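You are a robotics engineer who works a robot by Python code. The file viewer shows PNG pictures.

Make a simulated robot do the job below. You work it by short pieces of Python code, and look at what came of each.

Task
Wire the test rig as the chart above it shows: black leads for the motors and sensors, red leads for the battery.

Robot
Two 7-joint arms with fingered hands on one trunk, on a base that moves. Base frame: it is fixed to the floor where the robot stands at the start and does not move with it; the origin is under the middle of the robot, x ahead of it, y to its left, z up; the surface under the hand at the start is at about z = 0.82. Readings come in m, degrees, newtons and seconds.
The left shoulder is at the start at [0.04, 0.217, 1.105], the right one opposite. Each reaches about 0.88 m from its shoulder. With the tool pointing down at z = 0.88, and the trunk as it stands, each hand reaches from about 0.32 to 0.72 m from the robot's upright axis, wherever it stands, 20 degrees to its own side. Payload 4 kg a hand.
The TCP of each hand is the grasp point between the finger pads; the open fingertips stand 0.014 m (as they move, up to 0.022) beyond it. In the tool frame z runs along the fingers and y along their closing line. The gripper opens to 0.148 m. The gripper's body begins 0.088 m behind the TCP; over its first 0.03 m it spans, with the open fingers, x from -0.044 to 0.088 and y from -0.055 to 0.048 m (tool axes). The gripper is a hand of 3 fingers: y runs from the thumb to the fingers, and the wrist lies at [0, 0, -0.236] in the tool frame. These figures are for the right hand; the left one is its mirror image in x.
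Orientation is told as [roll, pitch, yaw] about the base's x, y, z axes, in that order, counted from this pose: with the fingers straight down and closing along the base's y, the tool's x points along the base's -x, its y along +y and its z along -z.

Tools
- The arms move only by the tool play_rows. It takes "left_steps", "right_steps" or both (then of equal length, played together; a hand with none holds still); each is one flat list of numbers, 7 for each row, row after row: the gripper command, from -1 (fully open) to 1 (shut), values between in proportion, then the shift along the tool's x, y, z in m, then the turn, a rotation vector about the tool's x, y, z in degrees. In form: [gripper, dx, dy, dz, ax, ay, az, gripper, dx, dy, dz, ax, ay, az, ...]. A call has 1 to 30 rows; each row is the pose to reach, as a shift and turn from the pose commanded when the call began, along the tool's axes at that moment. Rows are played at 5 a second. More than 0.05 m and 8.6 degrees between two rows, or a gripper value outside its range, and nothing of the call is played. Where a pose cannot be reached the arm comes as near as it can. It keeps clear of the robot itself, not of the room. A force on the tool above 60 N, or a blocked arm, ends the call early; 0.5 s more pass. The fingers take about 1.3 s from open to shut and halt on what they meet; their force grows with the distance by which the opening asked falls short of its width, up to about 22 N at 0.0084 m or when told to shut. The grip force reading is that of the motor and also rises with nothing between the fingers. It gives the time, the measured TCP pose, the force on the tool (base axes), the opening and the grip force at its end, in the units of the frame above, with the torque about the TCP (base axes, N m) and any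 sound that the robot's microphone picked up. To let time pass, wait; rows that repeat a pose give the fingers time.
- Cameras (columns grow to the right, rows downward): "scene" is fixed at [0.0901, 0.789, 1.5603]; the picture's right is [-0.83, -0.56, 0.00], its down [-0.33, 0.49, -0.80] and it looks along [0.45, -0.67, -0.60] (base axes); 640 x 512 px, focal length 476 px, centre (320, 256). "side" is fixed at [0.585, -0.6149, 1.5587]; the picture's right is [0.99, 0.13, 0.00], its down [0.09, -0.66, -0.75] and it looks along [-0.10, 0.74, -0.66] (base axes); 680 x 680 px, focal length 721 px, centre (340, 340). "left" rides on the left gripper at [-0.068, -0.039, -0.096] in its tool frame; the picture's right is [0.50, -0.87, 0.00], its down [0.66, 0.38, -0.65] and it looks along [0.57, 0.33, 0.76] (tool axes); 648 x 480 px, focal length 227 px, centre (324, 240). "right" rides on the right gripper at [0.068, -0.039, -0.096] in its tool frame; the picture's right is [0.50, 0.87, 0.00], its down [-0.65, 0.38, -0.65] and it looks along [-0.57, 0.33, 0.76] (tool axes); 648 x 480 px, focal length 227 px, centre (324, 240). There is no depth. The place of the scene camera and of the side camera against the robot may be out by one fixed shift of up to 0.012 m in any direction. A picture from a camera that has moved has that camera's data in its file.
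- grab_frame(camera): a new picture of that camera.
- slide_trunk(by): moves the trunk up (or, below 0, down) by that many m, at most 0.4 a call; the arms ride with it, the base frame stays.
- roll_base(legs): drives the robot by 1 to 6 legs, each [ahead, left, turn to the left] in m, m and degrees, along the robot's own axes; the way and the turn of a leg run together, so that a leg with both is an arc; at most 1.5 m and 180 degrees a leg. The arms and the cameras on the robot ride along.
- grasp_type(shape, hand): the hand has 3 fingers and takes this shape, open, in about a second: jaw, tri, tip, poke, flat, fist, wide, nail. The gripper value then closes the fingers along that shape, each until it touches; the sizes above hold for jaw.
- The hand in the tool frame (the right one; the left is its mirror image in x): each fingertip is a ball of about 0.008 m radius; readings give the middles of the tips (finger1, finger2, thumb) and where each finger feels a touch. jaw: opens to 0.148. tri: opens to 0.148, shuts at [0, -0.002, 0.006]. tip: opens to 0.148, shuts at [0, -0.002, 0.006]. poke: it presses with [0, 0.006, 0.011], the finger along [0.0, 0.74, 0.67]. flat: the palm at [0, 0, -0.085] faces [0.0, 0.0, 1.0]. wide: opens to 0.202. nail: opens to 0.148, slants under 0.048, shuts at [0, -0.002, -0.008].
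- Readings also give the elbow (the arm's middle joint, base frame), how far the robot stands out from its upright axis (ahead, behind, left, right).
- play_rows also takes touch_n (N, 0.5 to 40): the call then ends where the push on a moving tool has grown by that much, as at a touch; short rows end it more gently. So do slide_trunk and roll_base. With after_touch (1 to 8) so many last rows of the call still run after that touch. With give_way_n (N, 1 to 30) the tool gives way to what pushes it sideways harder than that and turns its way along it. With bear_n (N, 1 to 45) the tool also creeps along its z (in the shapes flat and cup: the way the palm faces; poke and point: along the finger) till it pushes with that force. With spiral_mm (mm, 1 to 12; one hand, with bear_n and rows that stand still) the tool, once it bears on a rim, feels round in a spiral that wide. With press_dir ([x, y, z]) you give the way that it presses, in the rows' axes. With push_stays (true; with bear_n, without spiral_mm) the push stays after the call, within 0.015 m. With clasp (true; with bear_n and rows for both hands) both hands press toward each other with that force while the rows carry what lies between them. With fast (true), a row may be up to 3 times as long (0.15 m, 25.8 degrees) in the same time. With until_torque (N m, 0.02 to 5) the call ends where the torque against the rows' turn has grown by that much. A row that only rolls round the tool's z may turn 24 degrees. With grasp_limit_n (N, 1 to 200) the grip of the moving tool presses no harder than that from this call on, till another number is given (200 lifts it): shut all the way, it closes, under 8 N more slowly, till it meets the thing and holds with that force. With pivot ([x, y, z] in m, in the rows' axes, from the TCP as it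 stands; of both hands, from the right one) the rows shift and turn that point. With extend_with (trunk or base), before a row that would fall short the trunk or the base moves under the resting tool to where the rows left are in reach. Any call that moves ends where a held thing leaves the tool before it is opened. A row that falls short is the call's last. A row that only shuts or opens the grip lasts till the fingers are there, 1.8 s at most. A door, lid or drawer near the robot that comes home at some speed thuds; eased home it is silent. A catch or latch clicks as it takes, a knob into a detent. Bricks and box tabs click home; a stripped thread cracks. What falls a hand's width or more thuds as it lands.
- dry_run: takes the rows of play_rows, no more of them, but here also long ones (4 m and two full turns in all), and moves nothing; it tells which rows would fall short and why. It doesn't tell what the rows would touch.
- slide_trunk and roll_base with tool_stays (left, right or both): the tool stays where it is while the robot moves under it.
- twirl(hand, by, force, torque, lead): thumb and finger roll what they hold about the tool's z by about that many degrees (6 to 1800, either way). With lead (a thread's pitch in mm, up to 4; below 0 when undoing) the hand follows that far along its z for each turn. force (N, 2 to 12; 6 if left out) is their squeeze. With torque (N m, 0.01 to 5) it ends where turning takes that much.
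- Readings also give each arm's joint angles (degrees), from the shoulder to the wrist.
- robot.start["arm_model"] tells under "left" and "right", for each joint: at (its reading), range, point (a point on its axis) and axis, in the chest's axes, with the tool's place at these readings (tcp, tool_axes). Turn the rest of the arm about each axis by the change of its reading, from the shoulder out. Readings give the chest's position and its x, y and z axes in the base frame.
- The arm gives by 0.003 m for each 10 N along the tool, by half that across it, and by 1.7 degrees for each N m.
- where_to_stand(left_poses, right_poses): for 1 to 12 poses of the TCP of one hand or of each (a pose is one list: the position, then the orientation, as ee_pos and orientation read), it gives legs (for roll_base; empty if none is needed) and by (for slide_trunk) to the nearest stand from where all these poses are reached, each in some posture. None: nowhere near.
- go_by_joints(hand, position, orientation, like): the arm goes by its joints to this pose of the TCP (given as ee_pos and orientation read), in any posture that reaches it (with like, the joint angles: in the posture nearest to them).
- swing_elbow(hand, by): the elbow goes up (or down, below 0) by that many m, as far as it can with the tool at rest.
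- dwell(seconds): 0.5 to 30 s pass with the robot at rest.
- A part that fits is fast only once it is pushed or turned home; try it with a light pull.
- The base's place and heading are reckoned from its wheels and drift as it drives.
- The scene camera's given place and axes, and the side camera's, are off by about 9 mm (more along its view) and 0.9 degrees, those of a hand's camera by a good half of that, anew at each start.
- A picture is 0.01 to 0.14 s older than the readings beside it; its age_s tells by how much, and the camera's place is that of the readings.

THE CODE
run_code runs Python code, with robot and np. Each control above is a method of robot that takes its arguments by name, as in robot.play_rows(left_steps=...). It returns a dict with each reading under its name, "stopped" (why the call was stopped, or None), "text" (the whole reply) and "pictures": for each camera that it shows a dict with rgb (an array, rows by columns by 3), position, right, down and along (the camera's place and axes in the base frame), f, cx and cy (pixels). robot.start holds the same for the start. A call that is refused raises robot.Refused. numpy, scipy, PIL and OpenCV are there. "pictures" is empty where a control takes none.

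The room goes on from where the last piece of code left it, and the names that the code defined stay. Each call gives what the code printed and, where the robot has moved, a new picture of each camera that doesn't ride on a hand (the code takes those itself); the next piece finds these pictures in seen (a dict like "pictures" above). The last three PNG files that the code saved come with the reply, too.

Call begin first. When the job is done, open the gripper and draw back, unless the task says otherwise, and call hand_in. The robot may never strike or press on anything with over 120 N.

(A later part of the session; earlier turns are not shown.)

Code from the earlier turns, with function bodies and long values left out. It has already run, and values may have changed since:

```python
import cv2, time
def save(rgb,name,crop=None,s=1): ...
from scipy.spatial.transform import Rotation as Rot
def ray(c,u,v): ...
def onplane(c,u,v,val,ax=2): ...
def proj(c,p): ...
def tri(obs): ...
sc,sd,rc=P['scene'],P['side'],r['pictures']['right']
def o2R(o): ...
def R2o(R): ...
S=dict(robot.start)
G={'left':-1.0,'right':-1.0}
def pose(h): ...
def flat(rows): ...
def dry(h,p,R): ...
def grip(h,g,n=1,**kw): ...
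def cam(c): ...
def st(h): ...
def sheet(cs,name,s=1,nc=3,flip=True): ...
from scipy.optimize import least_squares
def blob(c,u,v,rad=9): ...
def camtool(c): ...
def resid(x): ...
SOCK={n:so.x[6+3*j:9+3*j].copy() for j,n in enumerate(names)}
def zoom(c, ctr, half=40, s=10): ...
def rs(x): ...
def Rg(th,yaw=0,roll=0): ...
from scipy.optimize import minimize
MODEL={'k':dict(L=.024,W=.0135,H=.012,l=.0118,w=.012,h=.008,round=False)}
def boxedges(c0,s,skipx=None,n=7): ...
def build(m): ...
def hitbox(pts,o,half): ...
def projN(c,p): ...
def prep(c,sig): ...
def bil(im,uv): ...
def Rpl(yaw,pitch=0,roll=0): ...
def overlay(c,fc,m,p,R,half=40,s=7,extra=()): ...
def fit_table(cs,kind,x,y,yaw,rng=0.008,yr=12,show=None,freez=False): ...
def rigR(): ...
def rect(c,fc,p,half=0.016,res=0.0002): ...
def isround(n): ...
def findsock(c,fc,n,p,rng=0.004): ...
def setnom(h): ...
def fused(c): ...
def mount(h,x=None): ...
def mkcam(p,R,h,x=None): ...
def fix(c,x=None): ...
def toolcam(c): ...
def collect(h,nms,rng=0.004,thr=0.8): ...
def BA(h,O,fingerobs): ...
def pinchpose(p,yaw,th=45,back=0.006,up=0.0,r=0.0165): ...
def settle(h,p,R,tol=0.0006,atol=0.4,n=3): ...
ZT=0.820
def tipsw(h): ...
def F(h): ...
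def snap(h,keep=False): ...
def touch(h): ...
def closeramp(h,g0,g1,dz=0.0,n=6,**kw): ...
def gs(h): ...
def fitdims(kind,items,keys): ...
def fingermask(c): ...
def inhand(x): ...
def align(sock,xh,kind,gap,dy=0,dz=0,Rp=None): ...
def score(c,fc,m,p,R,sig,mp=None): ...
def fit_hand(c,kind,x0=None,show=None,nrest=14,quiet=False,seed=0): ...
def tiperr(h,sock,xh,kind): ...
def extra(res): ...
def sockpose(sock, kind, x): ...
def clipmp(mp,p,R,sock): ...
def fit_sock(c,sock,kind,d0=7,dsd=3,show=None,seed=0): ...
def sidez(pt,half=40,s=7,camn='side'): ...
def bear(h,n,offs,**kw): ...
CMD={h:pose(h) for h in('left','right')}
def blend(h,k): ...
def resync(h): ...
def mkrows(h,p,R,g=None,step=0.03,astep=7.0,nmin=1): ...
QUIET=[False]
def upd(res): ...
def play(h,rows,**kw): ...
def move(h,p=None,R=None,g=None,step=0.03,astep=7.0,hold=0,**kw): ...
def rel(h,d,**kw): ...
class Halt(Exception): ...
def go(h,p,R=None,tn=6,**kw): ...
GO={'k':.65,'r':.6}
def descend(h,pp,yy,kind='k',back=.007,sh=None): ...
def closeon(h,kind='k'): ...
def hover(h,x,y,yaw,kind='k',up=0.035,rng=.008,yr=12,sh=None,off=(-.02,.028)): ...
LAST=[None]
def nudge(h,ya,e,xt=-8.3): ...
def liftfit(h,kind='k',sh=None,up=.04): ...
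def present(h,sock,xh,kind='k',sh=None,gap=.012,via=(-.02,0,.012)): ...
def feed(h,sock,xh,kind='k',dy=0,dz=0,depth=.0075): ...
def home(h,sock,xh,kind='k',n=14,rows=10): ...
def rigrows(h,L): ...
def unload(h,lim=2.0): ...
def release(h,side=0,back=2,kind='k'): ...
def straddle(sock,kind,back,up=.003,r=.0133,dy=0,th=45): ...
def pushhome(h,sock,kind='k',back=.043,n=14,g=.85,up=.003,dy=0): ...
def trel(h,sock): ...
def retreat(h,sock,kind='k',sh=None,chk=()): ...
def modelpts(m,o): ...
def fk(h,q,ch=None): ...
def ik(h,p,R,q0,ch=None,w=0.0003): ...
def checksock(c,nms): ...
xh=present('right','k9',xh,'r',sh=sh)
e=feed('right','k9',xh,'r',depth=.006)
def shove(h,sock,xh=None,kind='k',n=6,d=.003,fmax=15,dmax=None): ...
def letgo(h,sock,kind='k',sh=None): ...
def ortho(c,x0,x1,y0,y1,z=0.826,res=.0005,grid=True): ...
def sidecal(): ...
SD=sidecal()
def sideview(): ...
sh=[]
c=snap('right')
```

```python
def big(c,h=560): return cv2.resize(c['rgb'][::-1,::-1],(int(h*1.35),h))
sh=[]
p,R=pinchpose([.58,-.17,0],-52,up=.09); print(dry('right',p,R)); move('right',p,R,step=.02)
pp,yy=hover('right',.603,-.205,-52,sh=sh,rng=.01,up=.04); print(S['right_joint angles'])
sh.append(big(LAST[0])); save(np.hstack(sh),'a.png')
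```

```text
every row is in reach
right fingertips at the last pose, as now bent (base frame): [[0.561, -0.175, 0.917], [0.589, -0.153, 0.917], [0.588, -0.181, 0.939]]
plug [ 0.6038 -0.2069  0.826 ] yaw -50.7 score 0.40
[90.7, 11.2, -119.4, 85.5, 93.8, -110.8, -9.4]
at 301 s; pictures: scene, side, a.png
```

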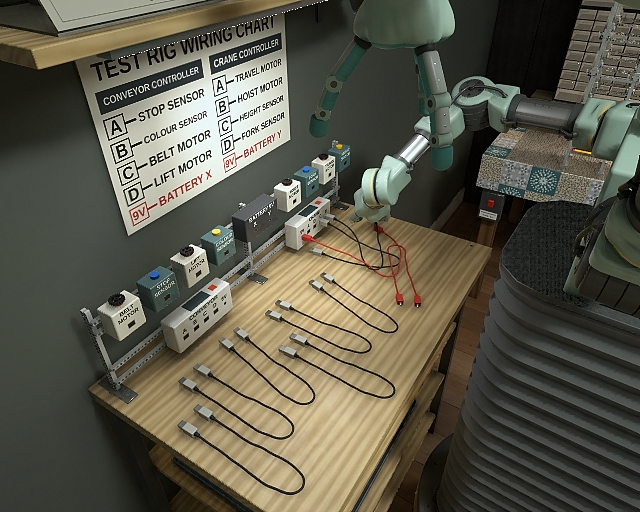

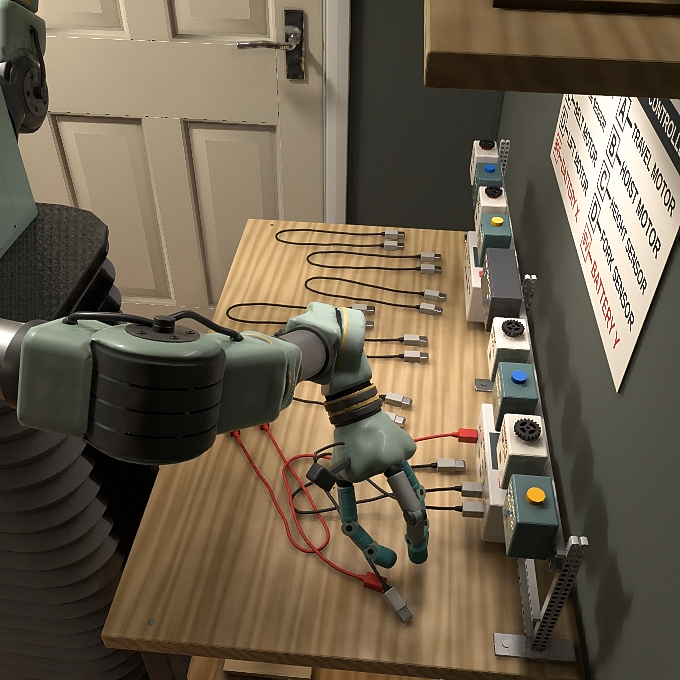

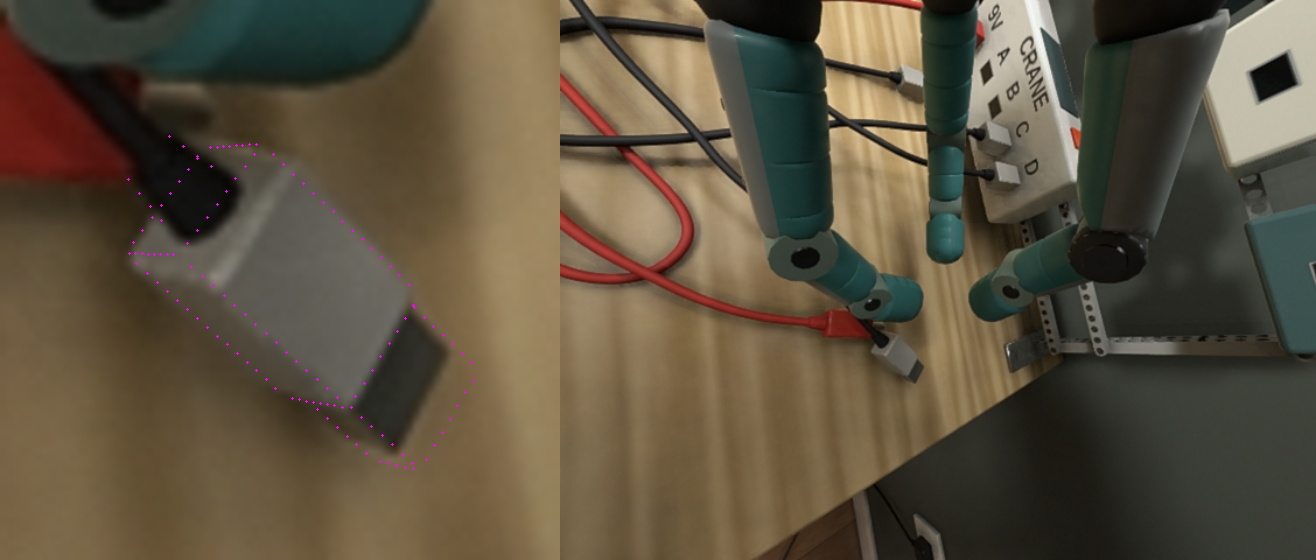

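```python
def restpose(m,v):
    R=Rpl(v[2],v[3],v[4]); cs=np.array([[a_*m['L']/2,b_*m['W']/2,c_*m['H']/2] for a_ in(-1,1) for b_ in(-1,1) for c_ in(-1,1)]+[[m['L']/2+m['l'],b_*m['w']/2,c_*m['h']/2] for b_ in(-1,1) for c_ in(-1,1)])
    return np.array([v[0],v[1],ZT-(cs@R.T)[:,2].min()]),R
def fit_tilt(cs,kind,x,y,yaw,show=None,sd_=(.004,.004,6,8,6),pitch=5,roll=0):
    m=MODEL[kind]; fcs=[fix(c) for c in cs]; rng=np.random.default_rng(0)
    xi=np.array([x,y,yaw,pitch,roll]); p,R=restpose(m,xi); mps=[modelpts(m,R.T@(f_['position']-p)) for f_ in fcs]
    def f(v,sig,mps):
        p,R=restpose(m,v); return -np.mean([score(c,f_,m,p,R,sig,mp) for c,f_,mp in zip(cs,fcs,mps)])+.002*((v[3]/12)**2+((v[4]-roll)/12)**2)
    X=xi+rng.normal(size=(3000,5))*sd_; sc_=[f(v,1.5,mps) for v in X]; res=[]; stp=np.array([.0007,.0007,2,3,3])
    for v in X[np.argsort(sc_)[:12]]:
        p,R=restpose(m,v); mps=[modelpts(m,R.T@(f_['position']-p)) for f_ in fcs]
        o=minimize(lambda w:f(v+w*stp,.8,mps),np.zeros(5),method='Nelder-Mead',options=dict(initial_simplex=np.vstack([np.zeros(5),np.eye(5)]),xatol=.05,fatol=2e-4,maxfev=400)); res.append((o.fun,v+o.x*stp))
    res.sort(key=lambda t:t[0]); v=res[0][1]; p,R=restpose(m,v)
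    print('tilted',p,'ypr',v[2:].round(1),'sc %.2f'%-res[0][0])
    if show is not None:
        for c,f_ in zip(cs,fcs): show.append(overlay(c,f_,m,p,R))
    return p,v[2],v[3],v[4]
sh=[]; pp,yy,pt,rl=fit_tilt([LAST[0]],'k',.602,-.206,-51,show=sh,pitch=12)
def gpose(pp,yy,pt,up,back=.007,th=45):
    q=pp+Rpl(yy,pt)@[-back,0,.002]; q[2]=max(q[2],ZT+.0082)+up; R=Rg(th-max(pt,0)*.7,yy)
    return q-R@[0,.00825,.006],R
p,R=gpose(pp,yy,pt,.03); go('right',p,R); p,R=gpose(pp,yy,pt,.014); go('right',p,R,tn=3,hold=1)
p,R=gpose(pp,yy,pt,-.002); move('right',p,R,step=.002,touch_n=2.5,hold=1); print(tipsw('right'),touch('right'))
c=snap('right'); pp,yy,pt,rl=fit_tilt([c],'k',pp[0],pp[1],yy,show=sh,pitch=pt,sd_=(.002,.002,3,4,3)); print((Rpl(yy,pt).T@(tipsw('right')[:2].mean(0)-pp)*1000).round(1))
save(np.hstack(sh),'a.png')
```

```text
tilted [ 0.6007 -0.2063  0.8326] ypr [-45.1  21.1   2.2] sc 0.57
[[ 0.5816 -0.2117  0.8333]
 [ 0.6077 -0.1867  0.8331]
 [ 0.6139 -0.2177  0.8489]] []
tilted [ 0.6019 -0.2058  0.8301] ypr [-49.7  14.6  -1.5] sc 0.48
[-9.6 -1.5  0.4]
at 306 s; pictures: scene, side, a.png
```

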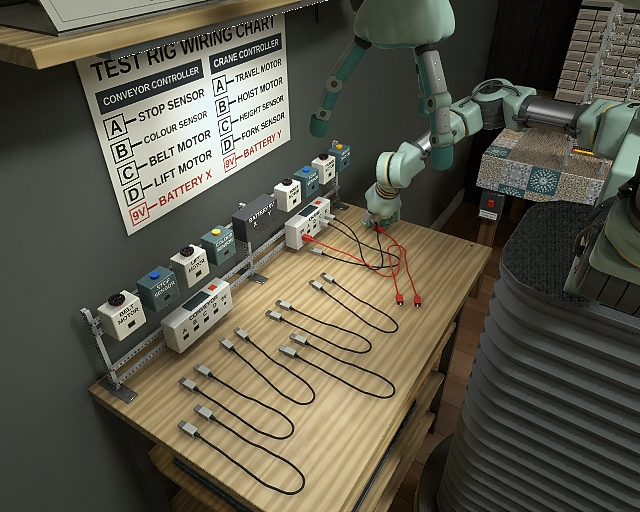

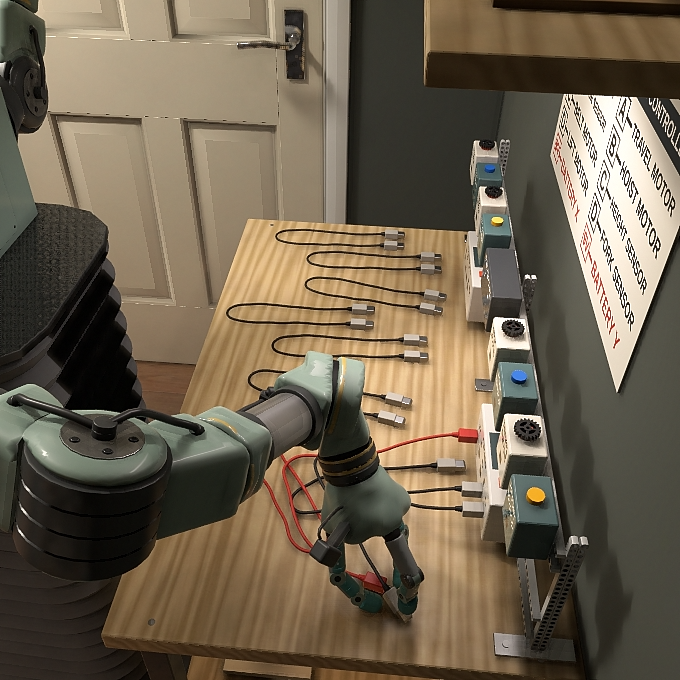

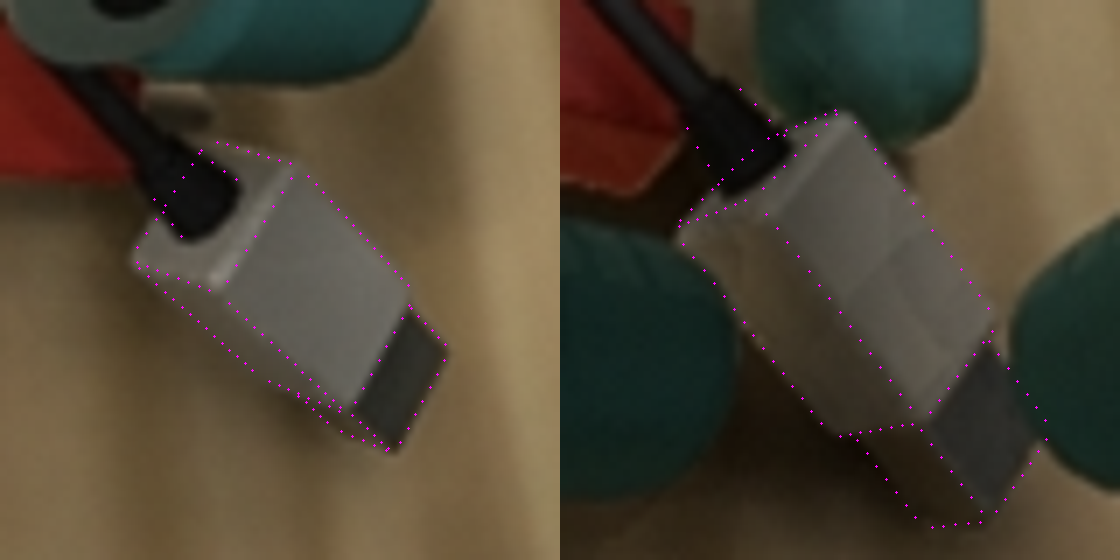

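```python
def place(h,x,y,yaw,xh,kind='k',carry=None):
    pt_,Rt=inhand(xh); R=Rpl(yaw)@Rt.T; p=np.array([x,y,ZT+.006])-R@pt_
    go(h,np.r_[p[:2],CMD[h][0][2] if carry is None else carry],R,tn=4); print('F',F(h))
    go(h,p+[0,0,.012],R,tn=4); QUIET[0]=True
    move(h,p-[0,0,.001],R,step=.002,touch_n=2.5)
    res=play(h,rigrows(h,[(.72,(0,0,1)),(.68,(0,0,3)),(.65,(0,0,5)),(.65,(0,0,8))])); QUIET[0]=False
    move(h,p+[0,0,.04],R,g=.65,step=.008)
sh=[]
rel('right',Rpl(yy)@[.0015,.001,-.0015],hold=1); closeon('right'); xh=liftfit('right',sh=sh,up=.04)
pt_,Rt=inhand(xh); print(dry('right',[.45,-.21,.87],Rpl(-85)@Rt.T))
place('right',.45,-.215,-85,xh)
go('right',[.52,-.10,.98],Rg(40,-10),hold=1); c=snap('right')
save(np.hstack([ortho(sideview(),.3,.72,-.3,.15),ortho(c,.3,.72,-.3,.15)]),'a.png',s=.8)
```

```text
w 0.02 ff 22.1 F [0.6 0.4 0.4] tips [[0.0114, 0.004, 0.0031], [-0.0122, 0.0046, 0.003], [0.0001, -0.0074, 0.0001]] ['right_touch: [[0.0073, 0.0034, 0.0026], [-0.0065, 0.0038, 0.0035], [-0.0005, -0.0033, 0.0061]]']
inhand [ 5.1  0.2 -8.1  1.7  5.1 -3.7] sd [0.4 0.1 0.4 0.3 1.8 1.1] sc 0.40 pin [-0.7  0.5 -5.2]
every row is in reach
right fingertips at the last pose, as now bent (base frame): [[0.438, -0.211, 0.865], [0.461, -0.208, 0.865], [0.451, -0.216, 0.875]]
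F [0.3 0.  0.4]
at 334 s; pictures: scene, side, a.png
```

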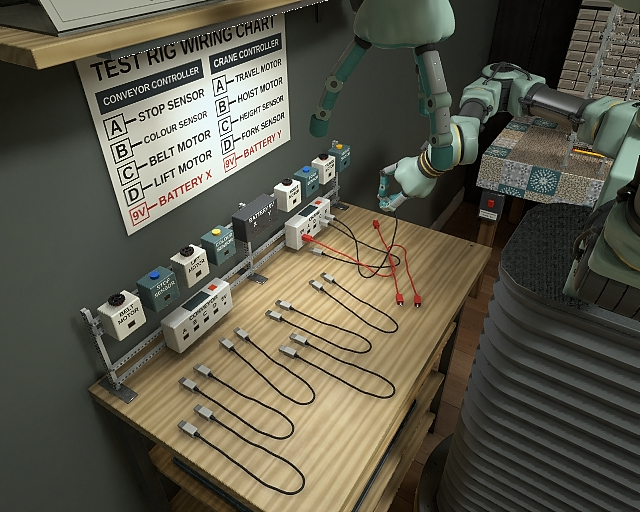

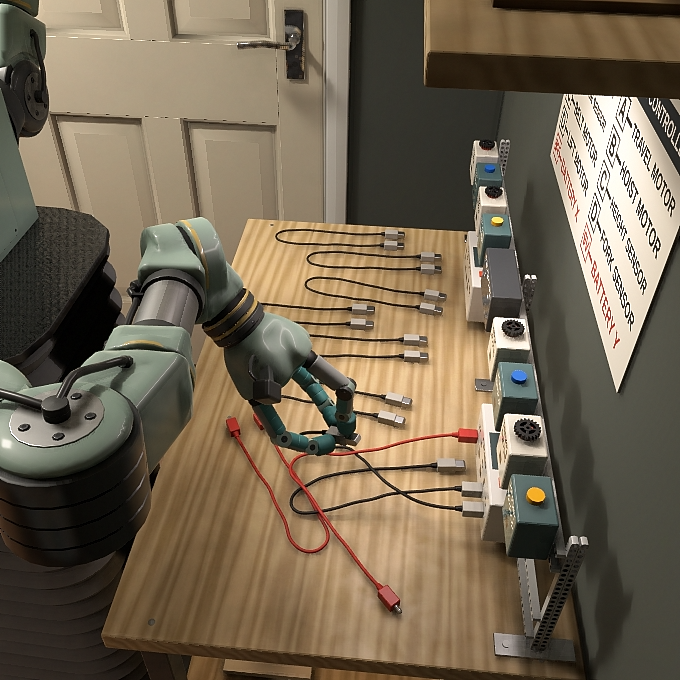

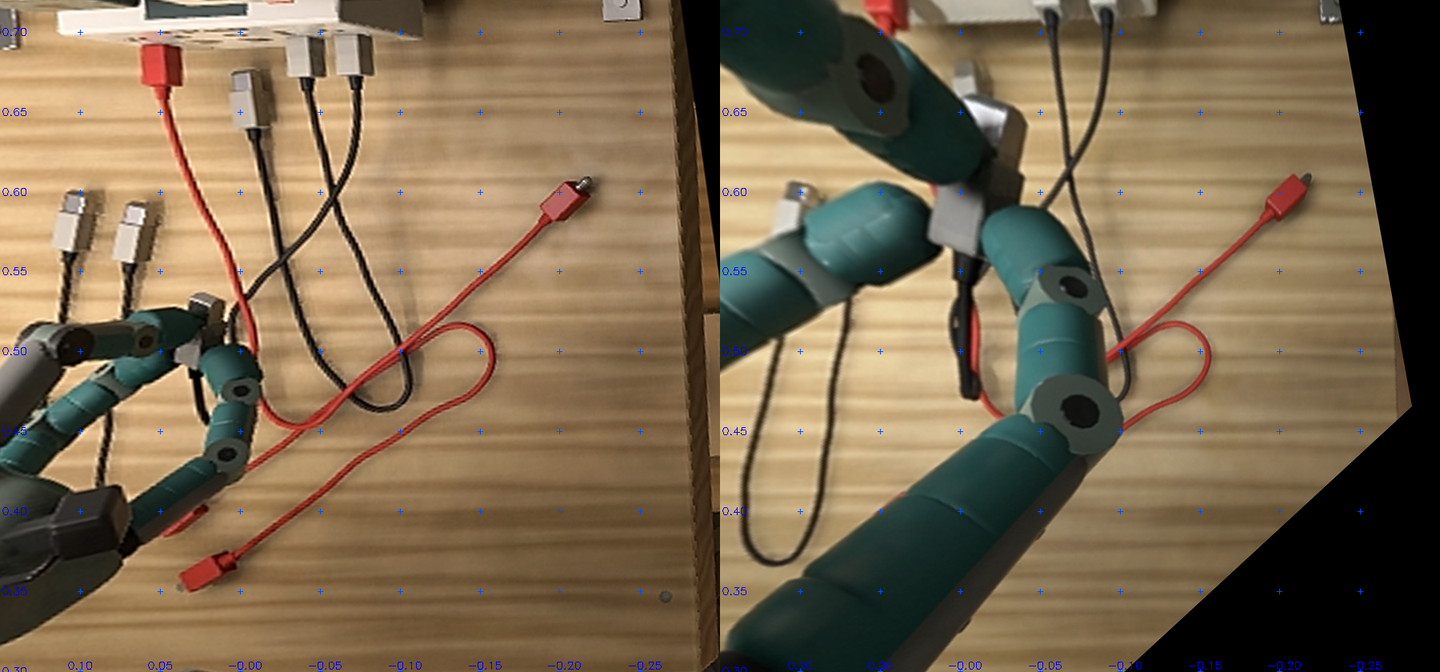

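```python
gs('right'); print(G)
save(np.hstack([zoom(c,(335,215),56,5)[0],big(c)]),'a.png')
```

```text
w 0.026 ff 0.0 F [ 0.4  0.4 -0.8] tips [[0.015, 0.0053, 0.0029], [-0.0145, 0.0063, 0.0031], [-0.0004, -0.0127, 0.0014]] ['right_touch: [[0.0084, 0.0053, 0.0046], [-0.007, 0.0072, 0.001], -]']
{'left': -1.0, 'right': 0.65}
at 334 s; pictures: a.png
```

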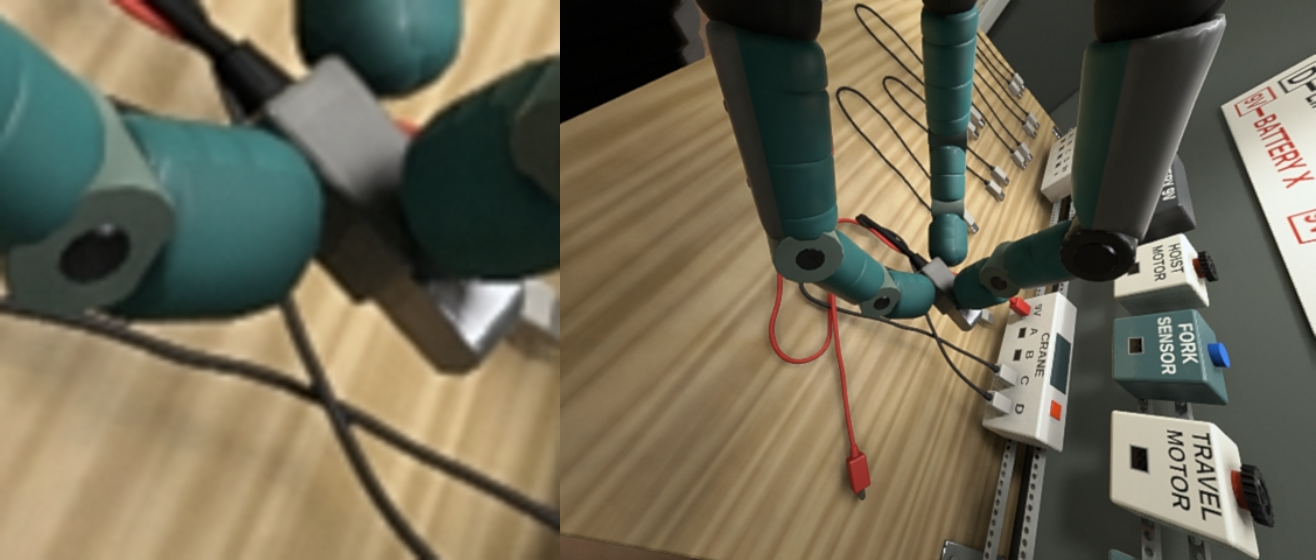

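```python
def place(h,x,y,yaw,xh,kind='k',carry=None):
    pt_,Rt=inhand(xh); R=Rpl(yaw)@Rt.T; p=np.array([x,y,ZT+.006])-R@pt_
    go(h,np.r_[p[:2],CMD[h][0][2] if carry is None else carry],R,tn=4); print('F',F(h))
    go(h,p+[0,0,.012],R,tn=4); QUIET[0]=True
    move(h,p-[0,0,.001],R,step=.002,touch_n=2.5)
    play(h,rigrows(h,[(.72,(0,0,1)),(.62,(0,0,3)),(.55,(0,0,5))])); grip(h,.55,2); QUIET[0]=False; gs(h)
    if touch(h) and S[h+'_fingertips'][0][1]<.009: raise Halt('not released')
    move(h,p+[0,0,.04],R,step=.008)
play('right',[[g,0,0,0,0,0,0] for g in [.7,.75,.8,.9,1,1]]); gs('right')
c=snap('right'); sh=[]; xh=fit_hand(c,'k',show=sh)
go('right',[.44,-.08,.93],Rg(45,-50),tn=4)
place('right',.45,-.215,-85,xh,carry=.88)
go('right',[.52,-.10,.98],Rg(40,-10),hold=1); c=snap('right')
save(np.hstack([ortho(sideview(),.3,.72,-.3,.15),ortho(c,.3,.72,-.3,.15)]),'a.png',s=.8)
```

```text
w 0.0201 ff 21.7 F [ 0.2  0.1 -0.2] tips [[0.0112, 0.0026, 0.0021], [-0.0115, 0.0031, 0.002], [-0.0002, -0.0047, -0.0012]] ['right_touch: [[0.0067, 0.0039, 0.0058], [-0.0067, 0.003, 0.0046], [-0.0011, -0.0029, 0.0061]]']
inhand [ 6.7 -0.2 -9.1  0.1  2.  -3.4] sd [0.4 0.3 0.4 0.6 1.8 1.2] sc 0.43 pin [-0.6  0.1 -3.5]
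F [-0.2  1.2  0. ]
w 0.0324 ff 0.1 F [0.3 0.  3.6] tips [[0.0201, 0.0114, 0.0064], [-0.0204, 0.011, 0.005], [-0.0001, -0.0235, 0.0058]] ['right_touch: [[0.0186, 0.0151, 0.0147], [-0.0168, 0.0146, 0.0152], -]']
at 362 s; pictures: scene, side, a.png
```

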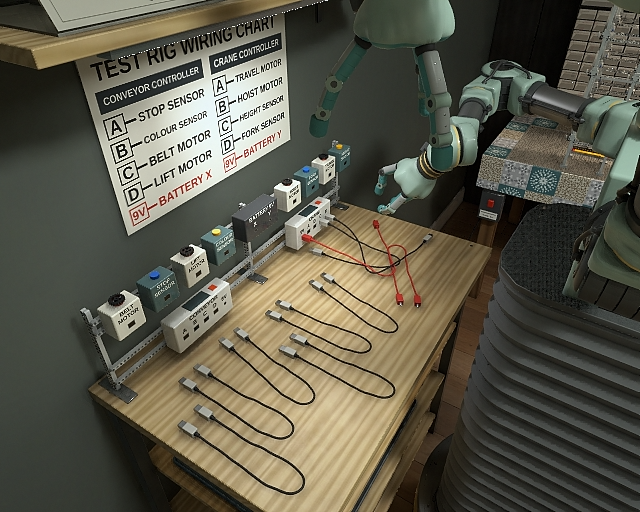

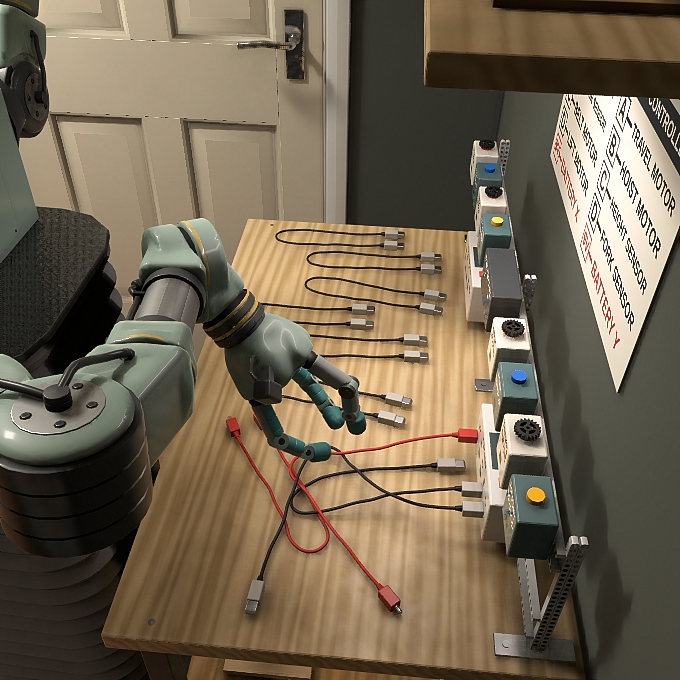

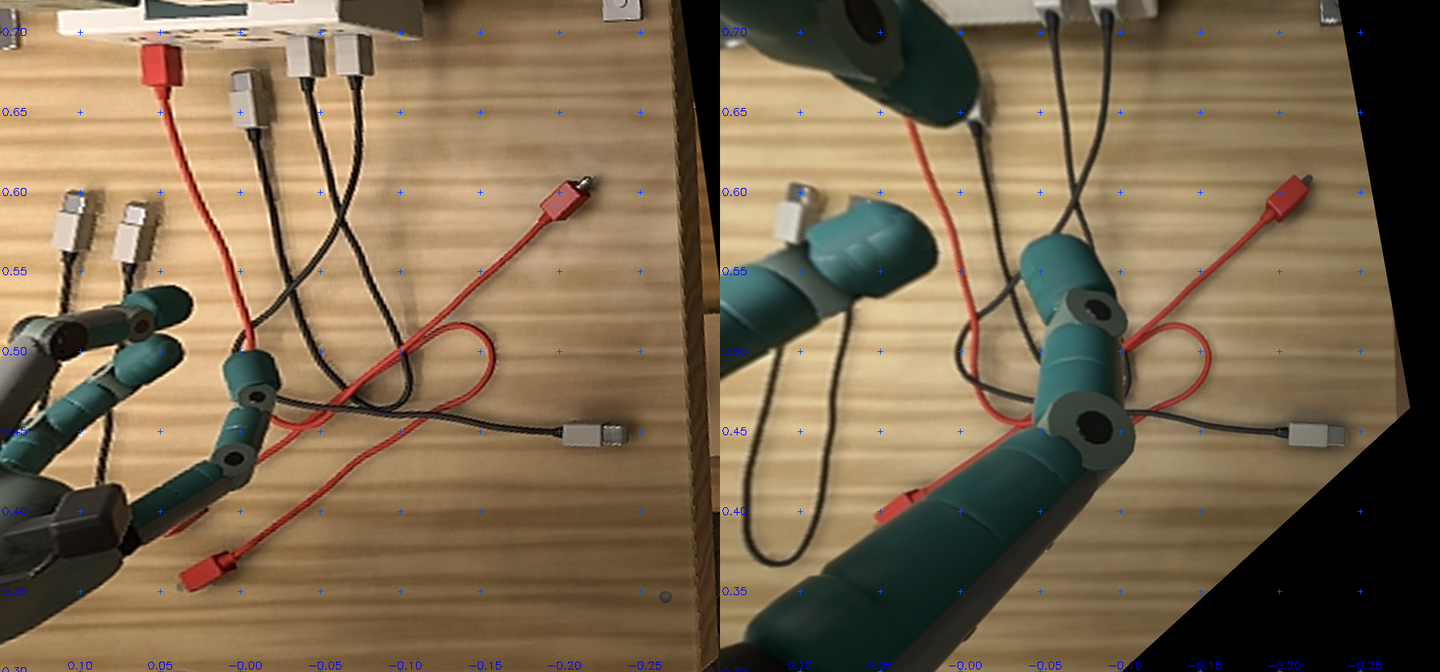

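```python
def pick(h,x,y,yaw,kind='k',sh=None,rng=.008,up=.04,lift=.04,hup=.04,off=(-.02,.028)):
    pp,yy=hover(h,x,y,yaw,kind=kind,sh=sh,up=hup,rng=rng,off=off)
    if np.linalg.norm(pp[:2]-[x,y])>rng*1.3: raise Halt('far')
    p,R=pinchpose(pp,yy,up=hup); go(h,p,R)
    q,ya,e,fz=descend(h,pp,yy,kind=kind,sh=sh)
    if fz.max()>.0115 or abs(e[1])>3 or abs(e[0]+8.3)>3: raise Halt('check the straddle')
    nudge(h,ya,e); closeon(h,kind)
    return liftfit(h,kind,sh=sh,up=lift)
sh=[]
try:
    p,R=pinchpose([.58,-.17,0],-48,up=.09); move('right',p,R,step=.02,g=.65)
    xh=pick('right',.596,-.204,-48,'r',sh=sh,lift=.03)
    p,R=CMD['right']; go('right',p+[.015,-.09,0],R,tn=4); print(F('right'))
finally:
    save(np.hstack(sh),'a.png',s=.7); save(ortho(sideview(),.3,.72,-.3,.15),'b.png',s=.8)
```

```text
plug [ 0.596  -0.2032  0.826 ] yaw -46.9 score 0.68
plug [ 0.5958 -0.2023  0.826 ] yaw -47.7 score 0.67
finger z [0.008  0.0072] mid rel plug [-8.1 -0.1  1.6] F [-0.2 -0.3  3.9] ['right_touch: [[0.015, 0.0133, 0.0146], [-0.014, 0.013, 0.0151], -]']
w 0.0188 ff 21.9 F [ 1.1 -0.1  0.6] tips [[0.0124, 0.003, 0.0032], [-0.0125, 0.0026, 0.0024], [0.0001, -0.0062, -0.0001]] ['right_touch: [[0.0072, 0.0028, 0.0035], [-0.0066, 0.0025, 0.0024], [0.0001, -0.0017, 0.0045]]']
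inhand [ 6.9  0.4 -9.   1.3  9.1  1.2] sd [0.3 0.2 0.3 0.8 1.9 1.3] sc 0.44 pin [-0.3 -0.  -4.7]
[0.9 0.3 0.2]
at 382 s; pictures: scene, side, a.png, b.png
```

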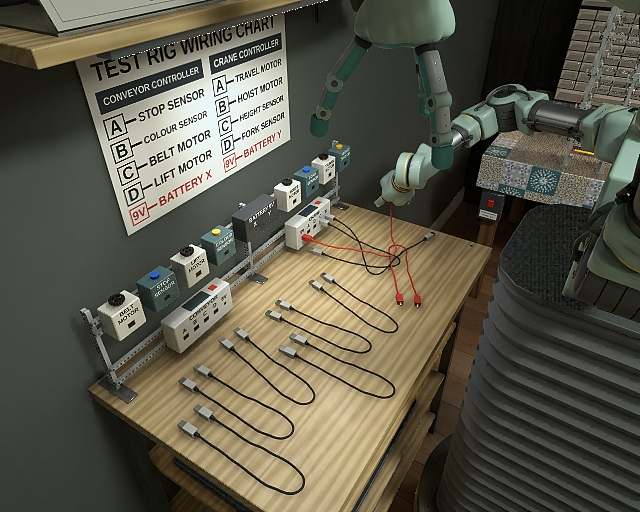

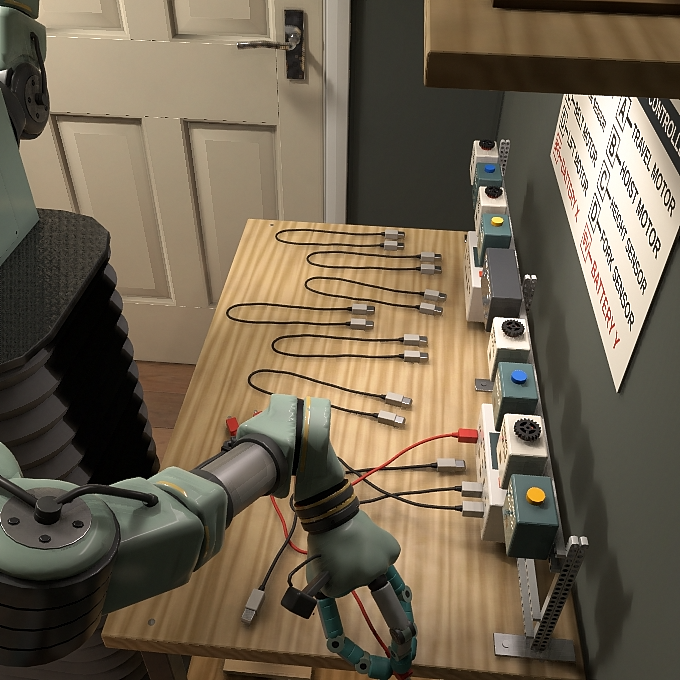

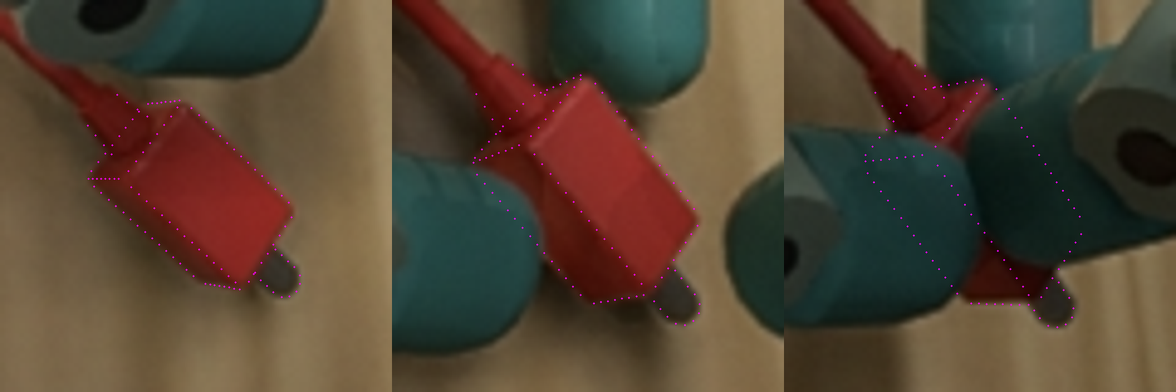

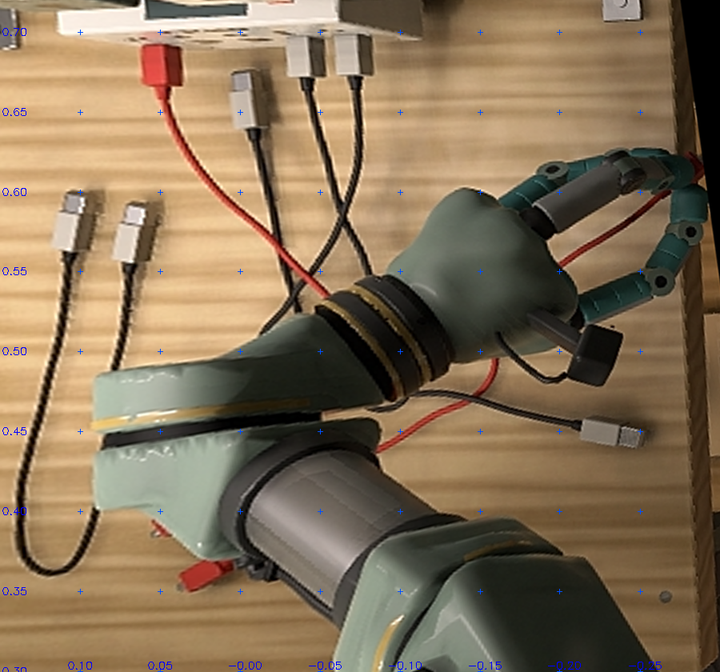

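```python
go('right',[.62,-.24,.97],Rg(45,-25),tn=4); go('right',[.63,-.05,1.02],Rg(45,0),tn=4); go('right',[.62,.155,.96],Rg(45,10),tn=4); print(F('right')); gs('right')
a1=ortho(sideview(),.3,.72,-.3,.3)
save(a1,'a.png',s=.8)
```

```text
[0.6 0.3 1.2]
w 0.0175 ff 21.6 F [0.6 0.3 1.2] tips [[0.0105, 0.0039, 0.0032], [-0.0123, 0.0041, 0.003], [0.0003, -0.0079, 0.0019]] ['right_touch: [[0.007, 0.0041, 0.0028], [-0.0073, 0.0038, 0.0033], [0.0001, -0.0031, 0.0068]]']
at 405 s; pictures: scene, side, a.png
```

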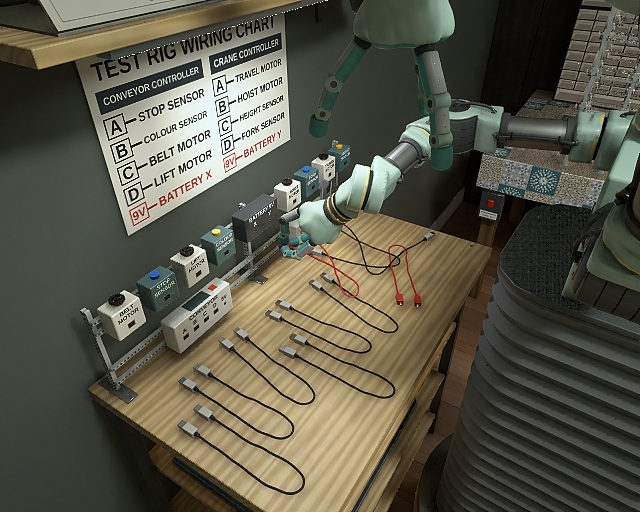

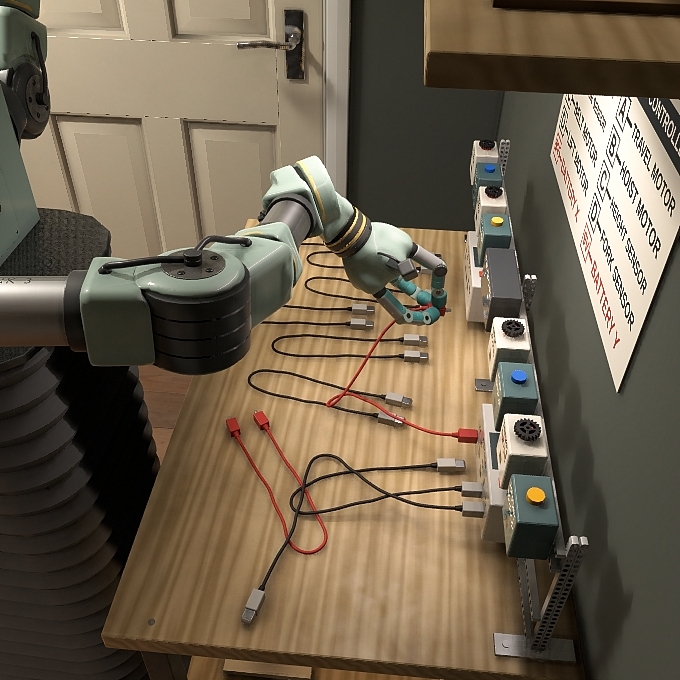

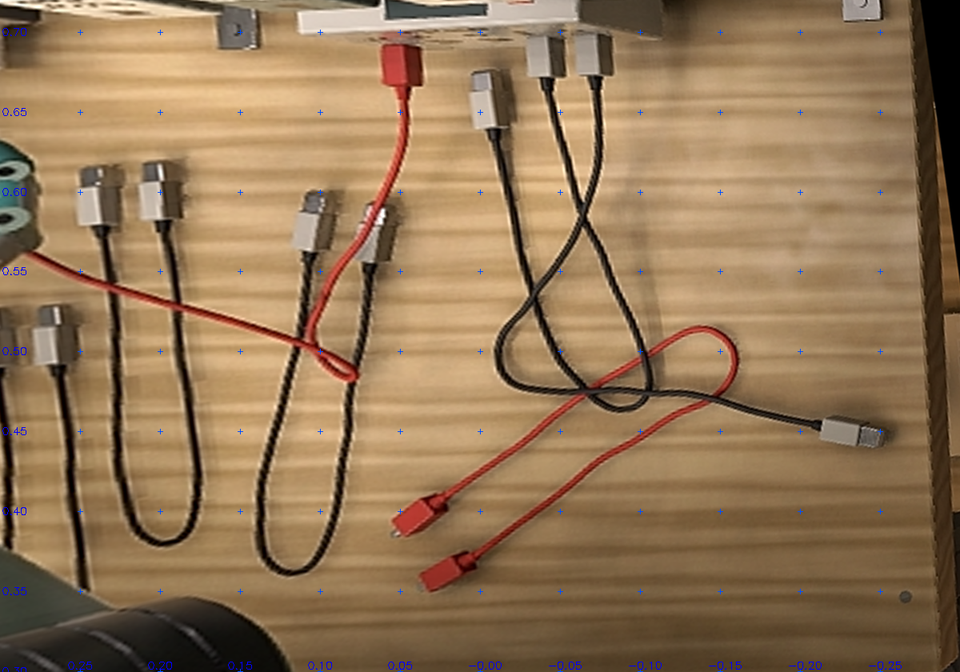

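```python
c=snap('right'); xh=fit_hand(c,'r',xh)
print(dry('right',[.42,.13,.89],Rg(50,50)))
go('right',[.52,.14,.94],Rg(48,30),tn=4); go('right',[.42,.13,.885],Rg(48,55),tn=4); print(F('right'),S['right_joint angles'])
save(ortho(sideview(),.3,.72,-.3,.3),'a.png',s=.6)
```

```text
inhand [  7.4   1.1 -10.1  -0.8   7.1   0.1] sd [0.1 0.1 0.1 0.4 0.6 0.4] sc 0.44 pin [-0.6  0.9 -5. ]
every row is in reach
right fingertips at the last pose, as now bent (base frame): [[0.429, 0.123, 0.885], [0.412, 0.138, 0.885], [0.425, 0.135, 0.895]]
[-0.1  0.4  0.7] [79.6, 13.9, -108.0, 123.0, 41.5, -69.0, -85.2]
at 415 s; pictures: scene, side, a.png
```

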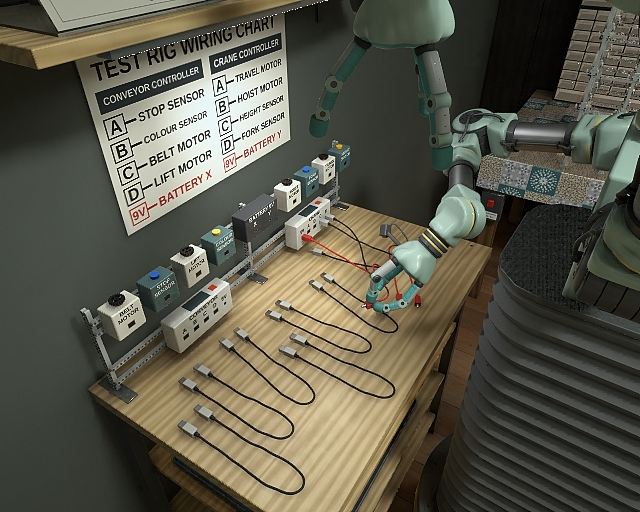

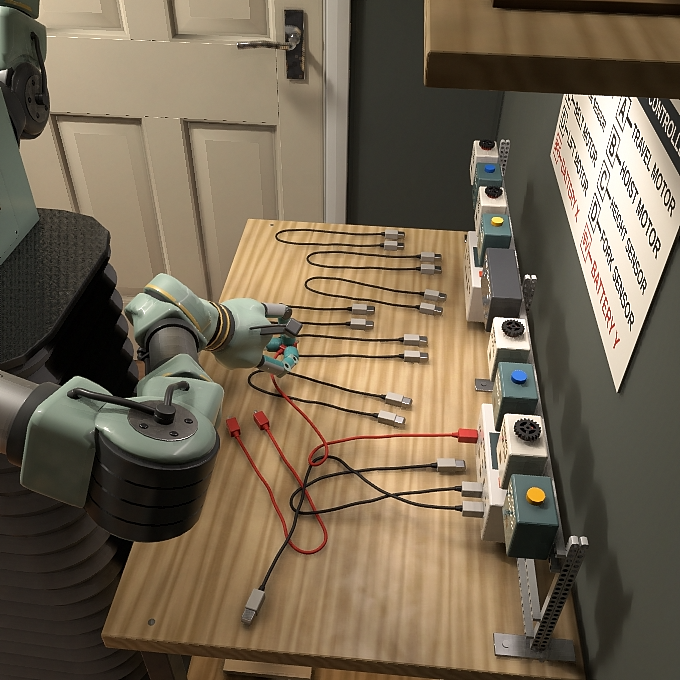

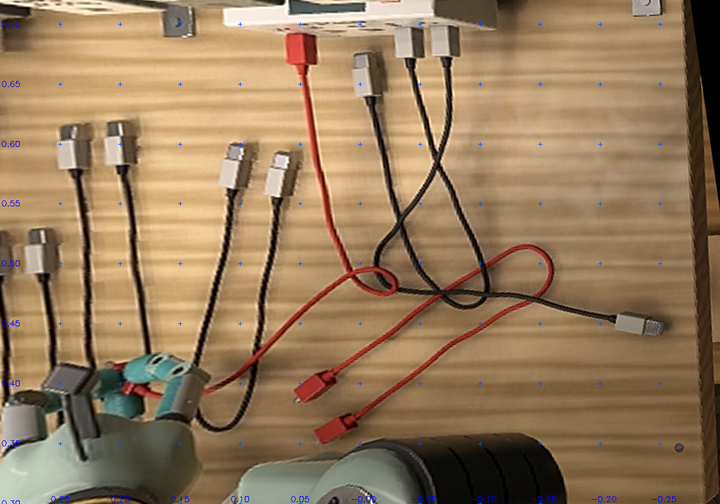

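```python
place('right',.455,.15,40,xh,'r')
go('right',[.56,.0,.96],Rg(45,5),hold=1,g=.65); c=snap('right')
save(np.hstack([ortho(sideview(),.3,.72,-.3,.3)]),'a.png',s=.6)
```

```text
F [ 0.7 -0.3 -0.6]
w 0.0342 ff 0.0 F [-0.3  2.2  6.1] tips [[0.0218, 0.012, 0.0057], [-0.0221, 0.0135, 0.0058], [-0.0001, -0.0242, 0.0062]] ['right_touch: [[0.0251, 0.0203, 0.0118], [-0.0229, 0.0202, 0.0116], -]']
at 433 s; pictures: scene, side, a.png
```

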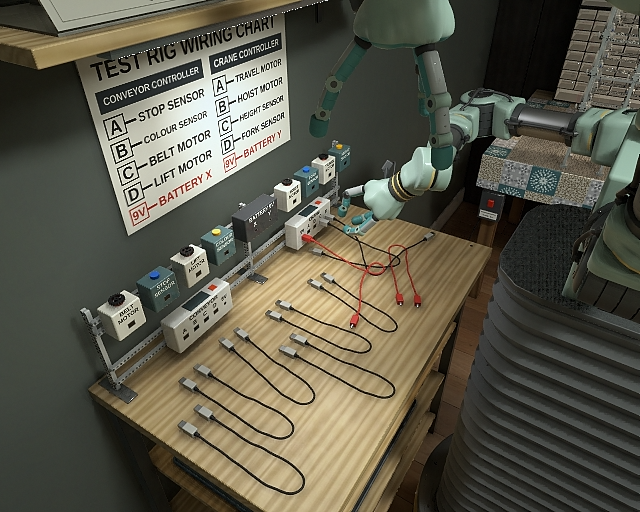

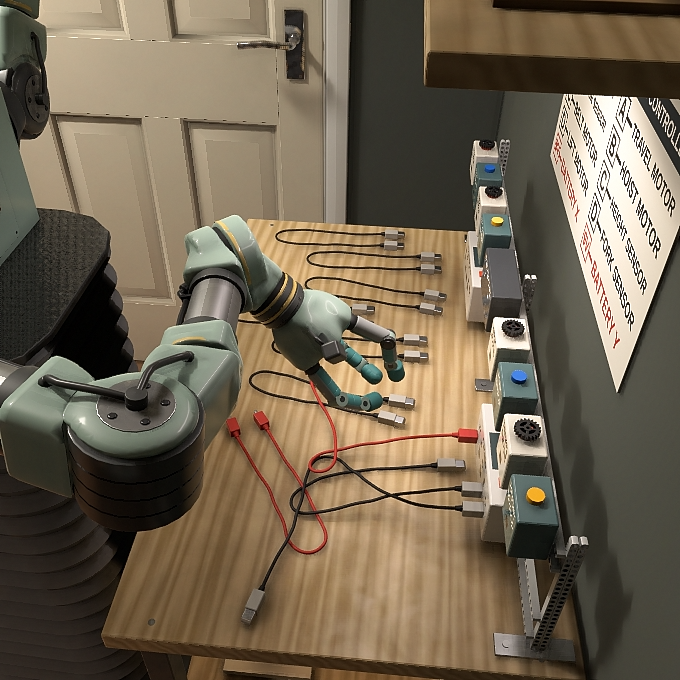

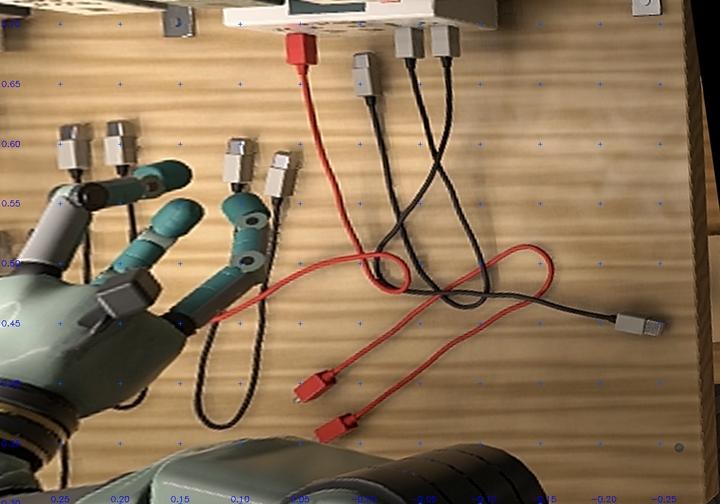

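```python
sh=[]
pp,yy=fit_table([c],'k',.657,-.005,5,rng=.008,show=sh)
def tippose(q,yaw,th=45):
    R=Rg(th,yaw); return np.array(q)-R@[0,.003,.006],R
p,R=tippose([.62,-.025,.90],20); go('right',p,R,g=1.0)
q=pp+[-.005,-.002,0]
p,R=tippose([q[0]-.01,q[1]-.008,.862],20); go('right',p,R,tn=3)
p,R=tippose([q[0],q[1],.848],20); go('right',p,R,tn=3,hold=1); print(F('right'))
p,R=tippose([q[0],q[1],.836],20); move('right',p,R,step=.002,touch_n=2); print(tipsw('right'),F('right'),touch('right'))
c=snap('right'); save(np.hstack([sh[0],big(c),sidez(pp)]),'a.png',s=.8)
```

```text
plug [ 0.6551 -0.0066  0.826 ] yaw 9.3 score 0.66
[0.2 0.5 1.3]
STOPPED: stopped in row 6 (right hand): the force on the tool changed by as much as was asked; the commanded pose now l
[[ 0.6503 -0.0137  0.8415]
 [ 0.6473 -0.0035  0.8413]
 [ 0.6552 -0.0071  0.8472]] [ 0.2  0.2 -0.2] []
at 442 s; pictures: scene, side, a.png
```

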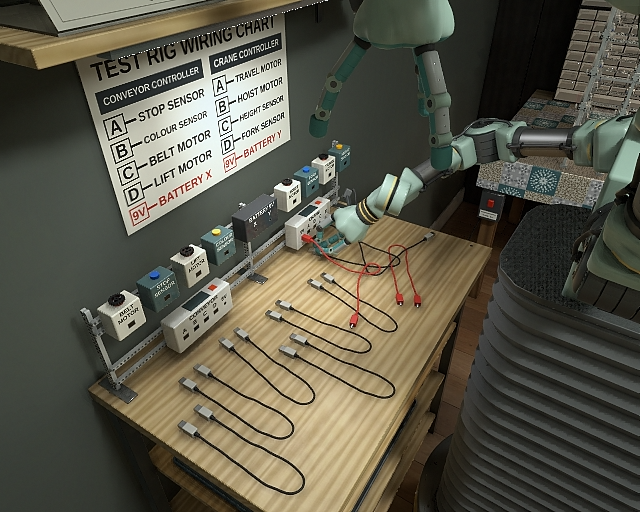

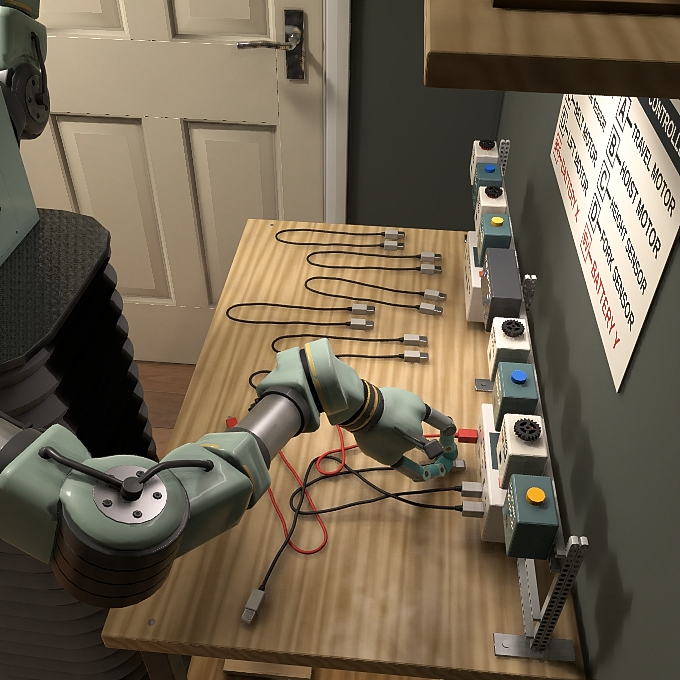

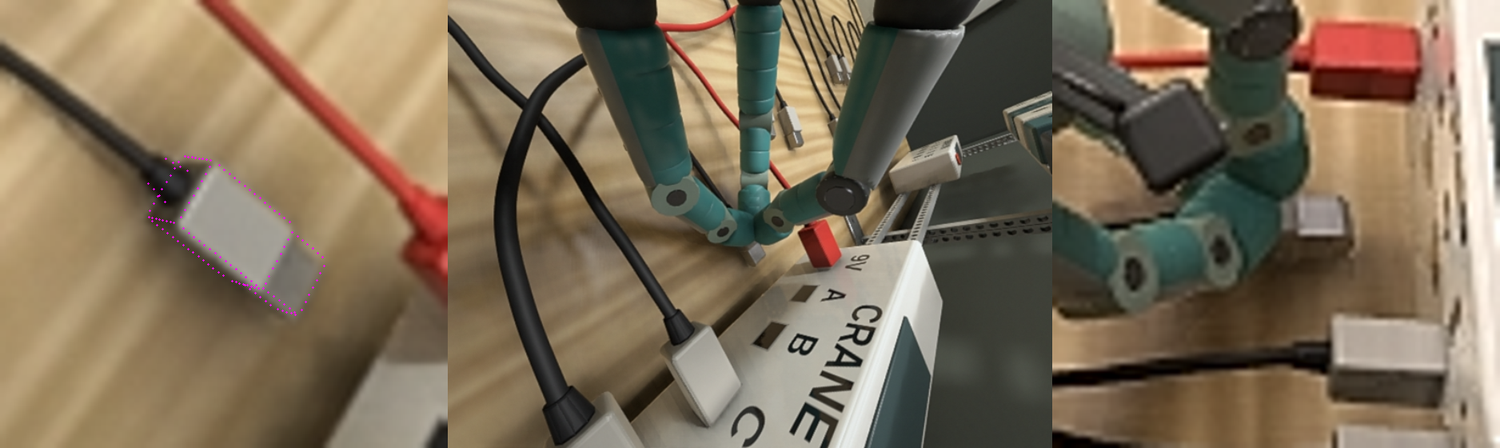

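```python
def drag(h,d,n=12,f=2.5):
    R=CMD[h][1]; rows=[[G[h],0,0,0,0,0,0]]*4+[[G[h],*(R.T@np.array(d)*(i+1)/n),0,0,0] for i in range(n)]; rows+= [rows[-1]]
    play(h,rows,bear_n=f,press_dir=[float(v) for v in R.T@[0,0,-1]]); print(tipsw(h)[:2].mean(0),F(h),touch(h))
drag('right',[-.05,-.028,0])
rel('right',[0,0,.03],step=.008,hold=1,touch_n=4)
sh=[]
pp,yy=hover('right',.605,-.035,8,sh=sh,rng=.016,yr=24,up=.05,off=(-.03,.02))
save(np.hstack([sh[0],big(LAST[0])]),'a.png',s=.8)
```

```text
[ 0.5981 -0.0364  0.8326] [0.5 0.3 0. ] []
plug [ 0.5894 -0.0205  0.826 ] yaw 27.5 score 0.32
at 450 s; pictures: scene, side, a.png
```

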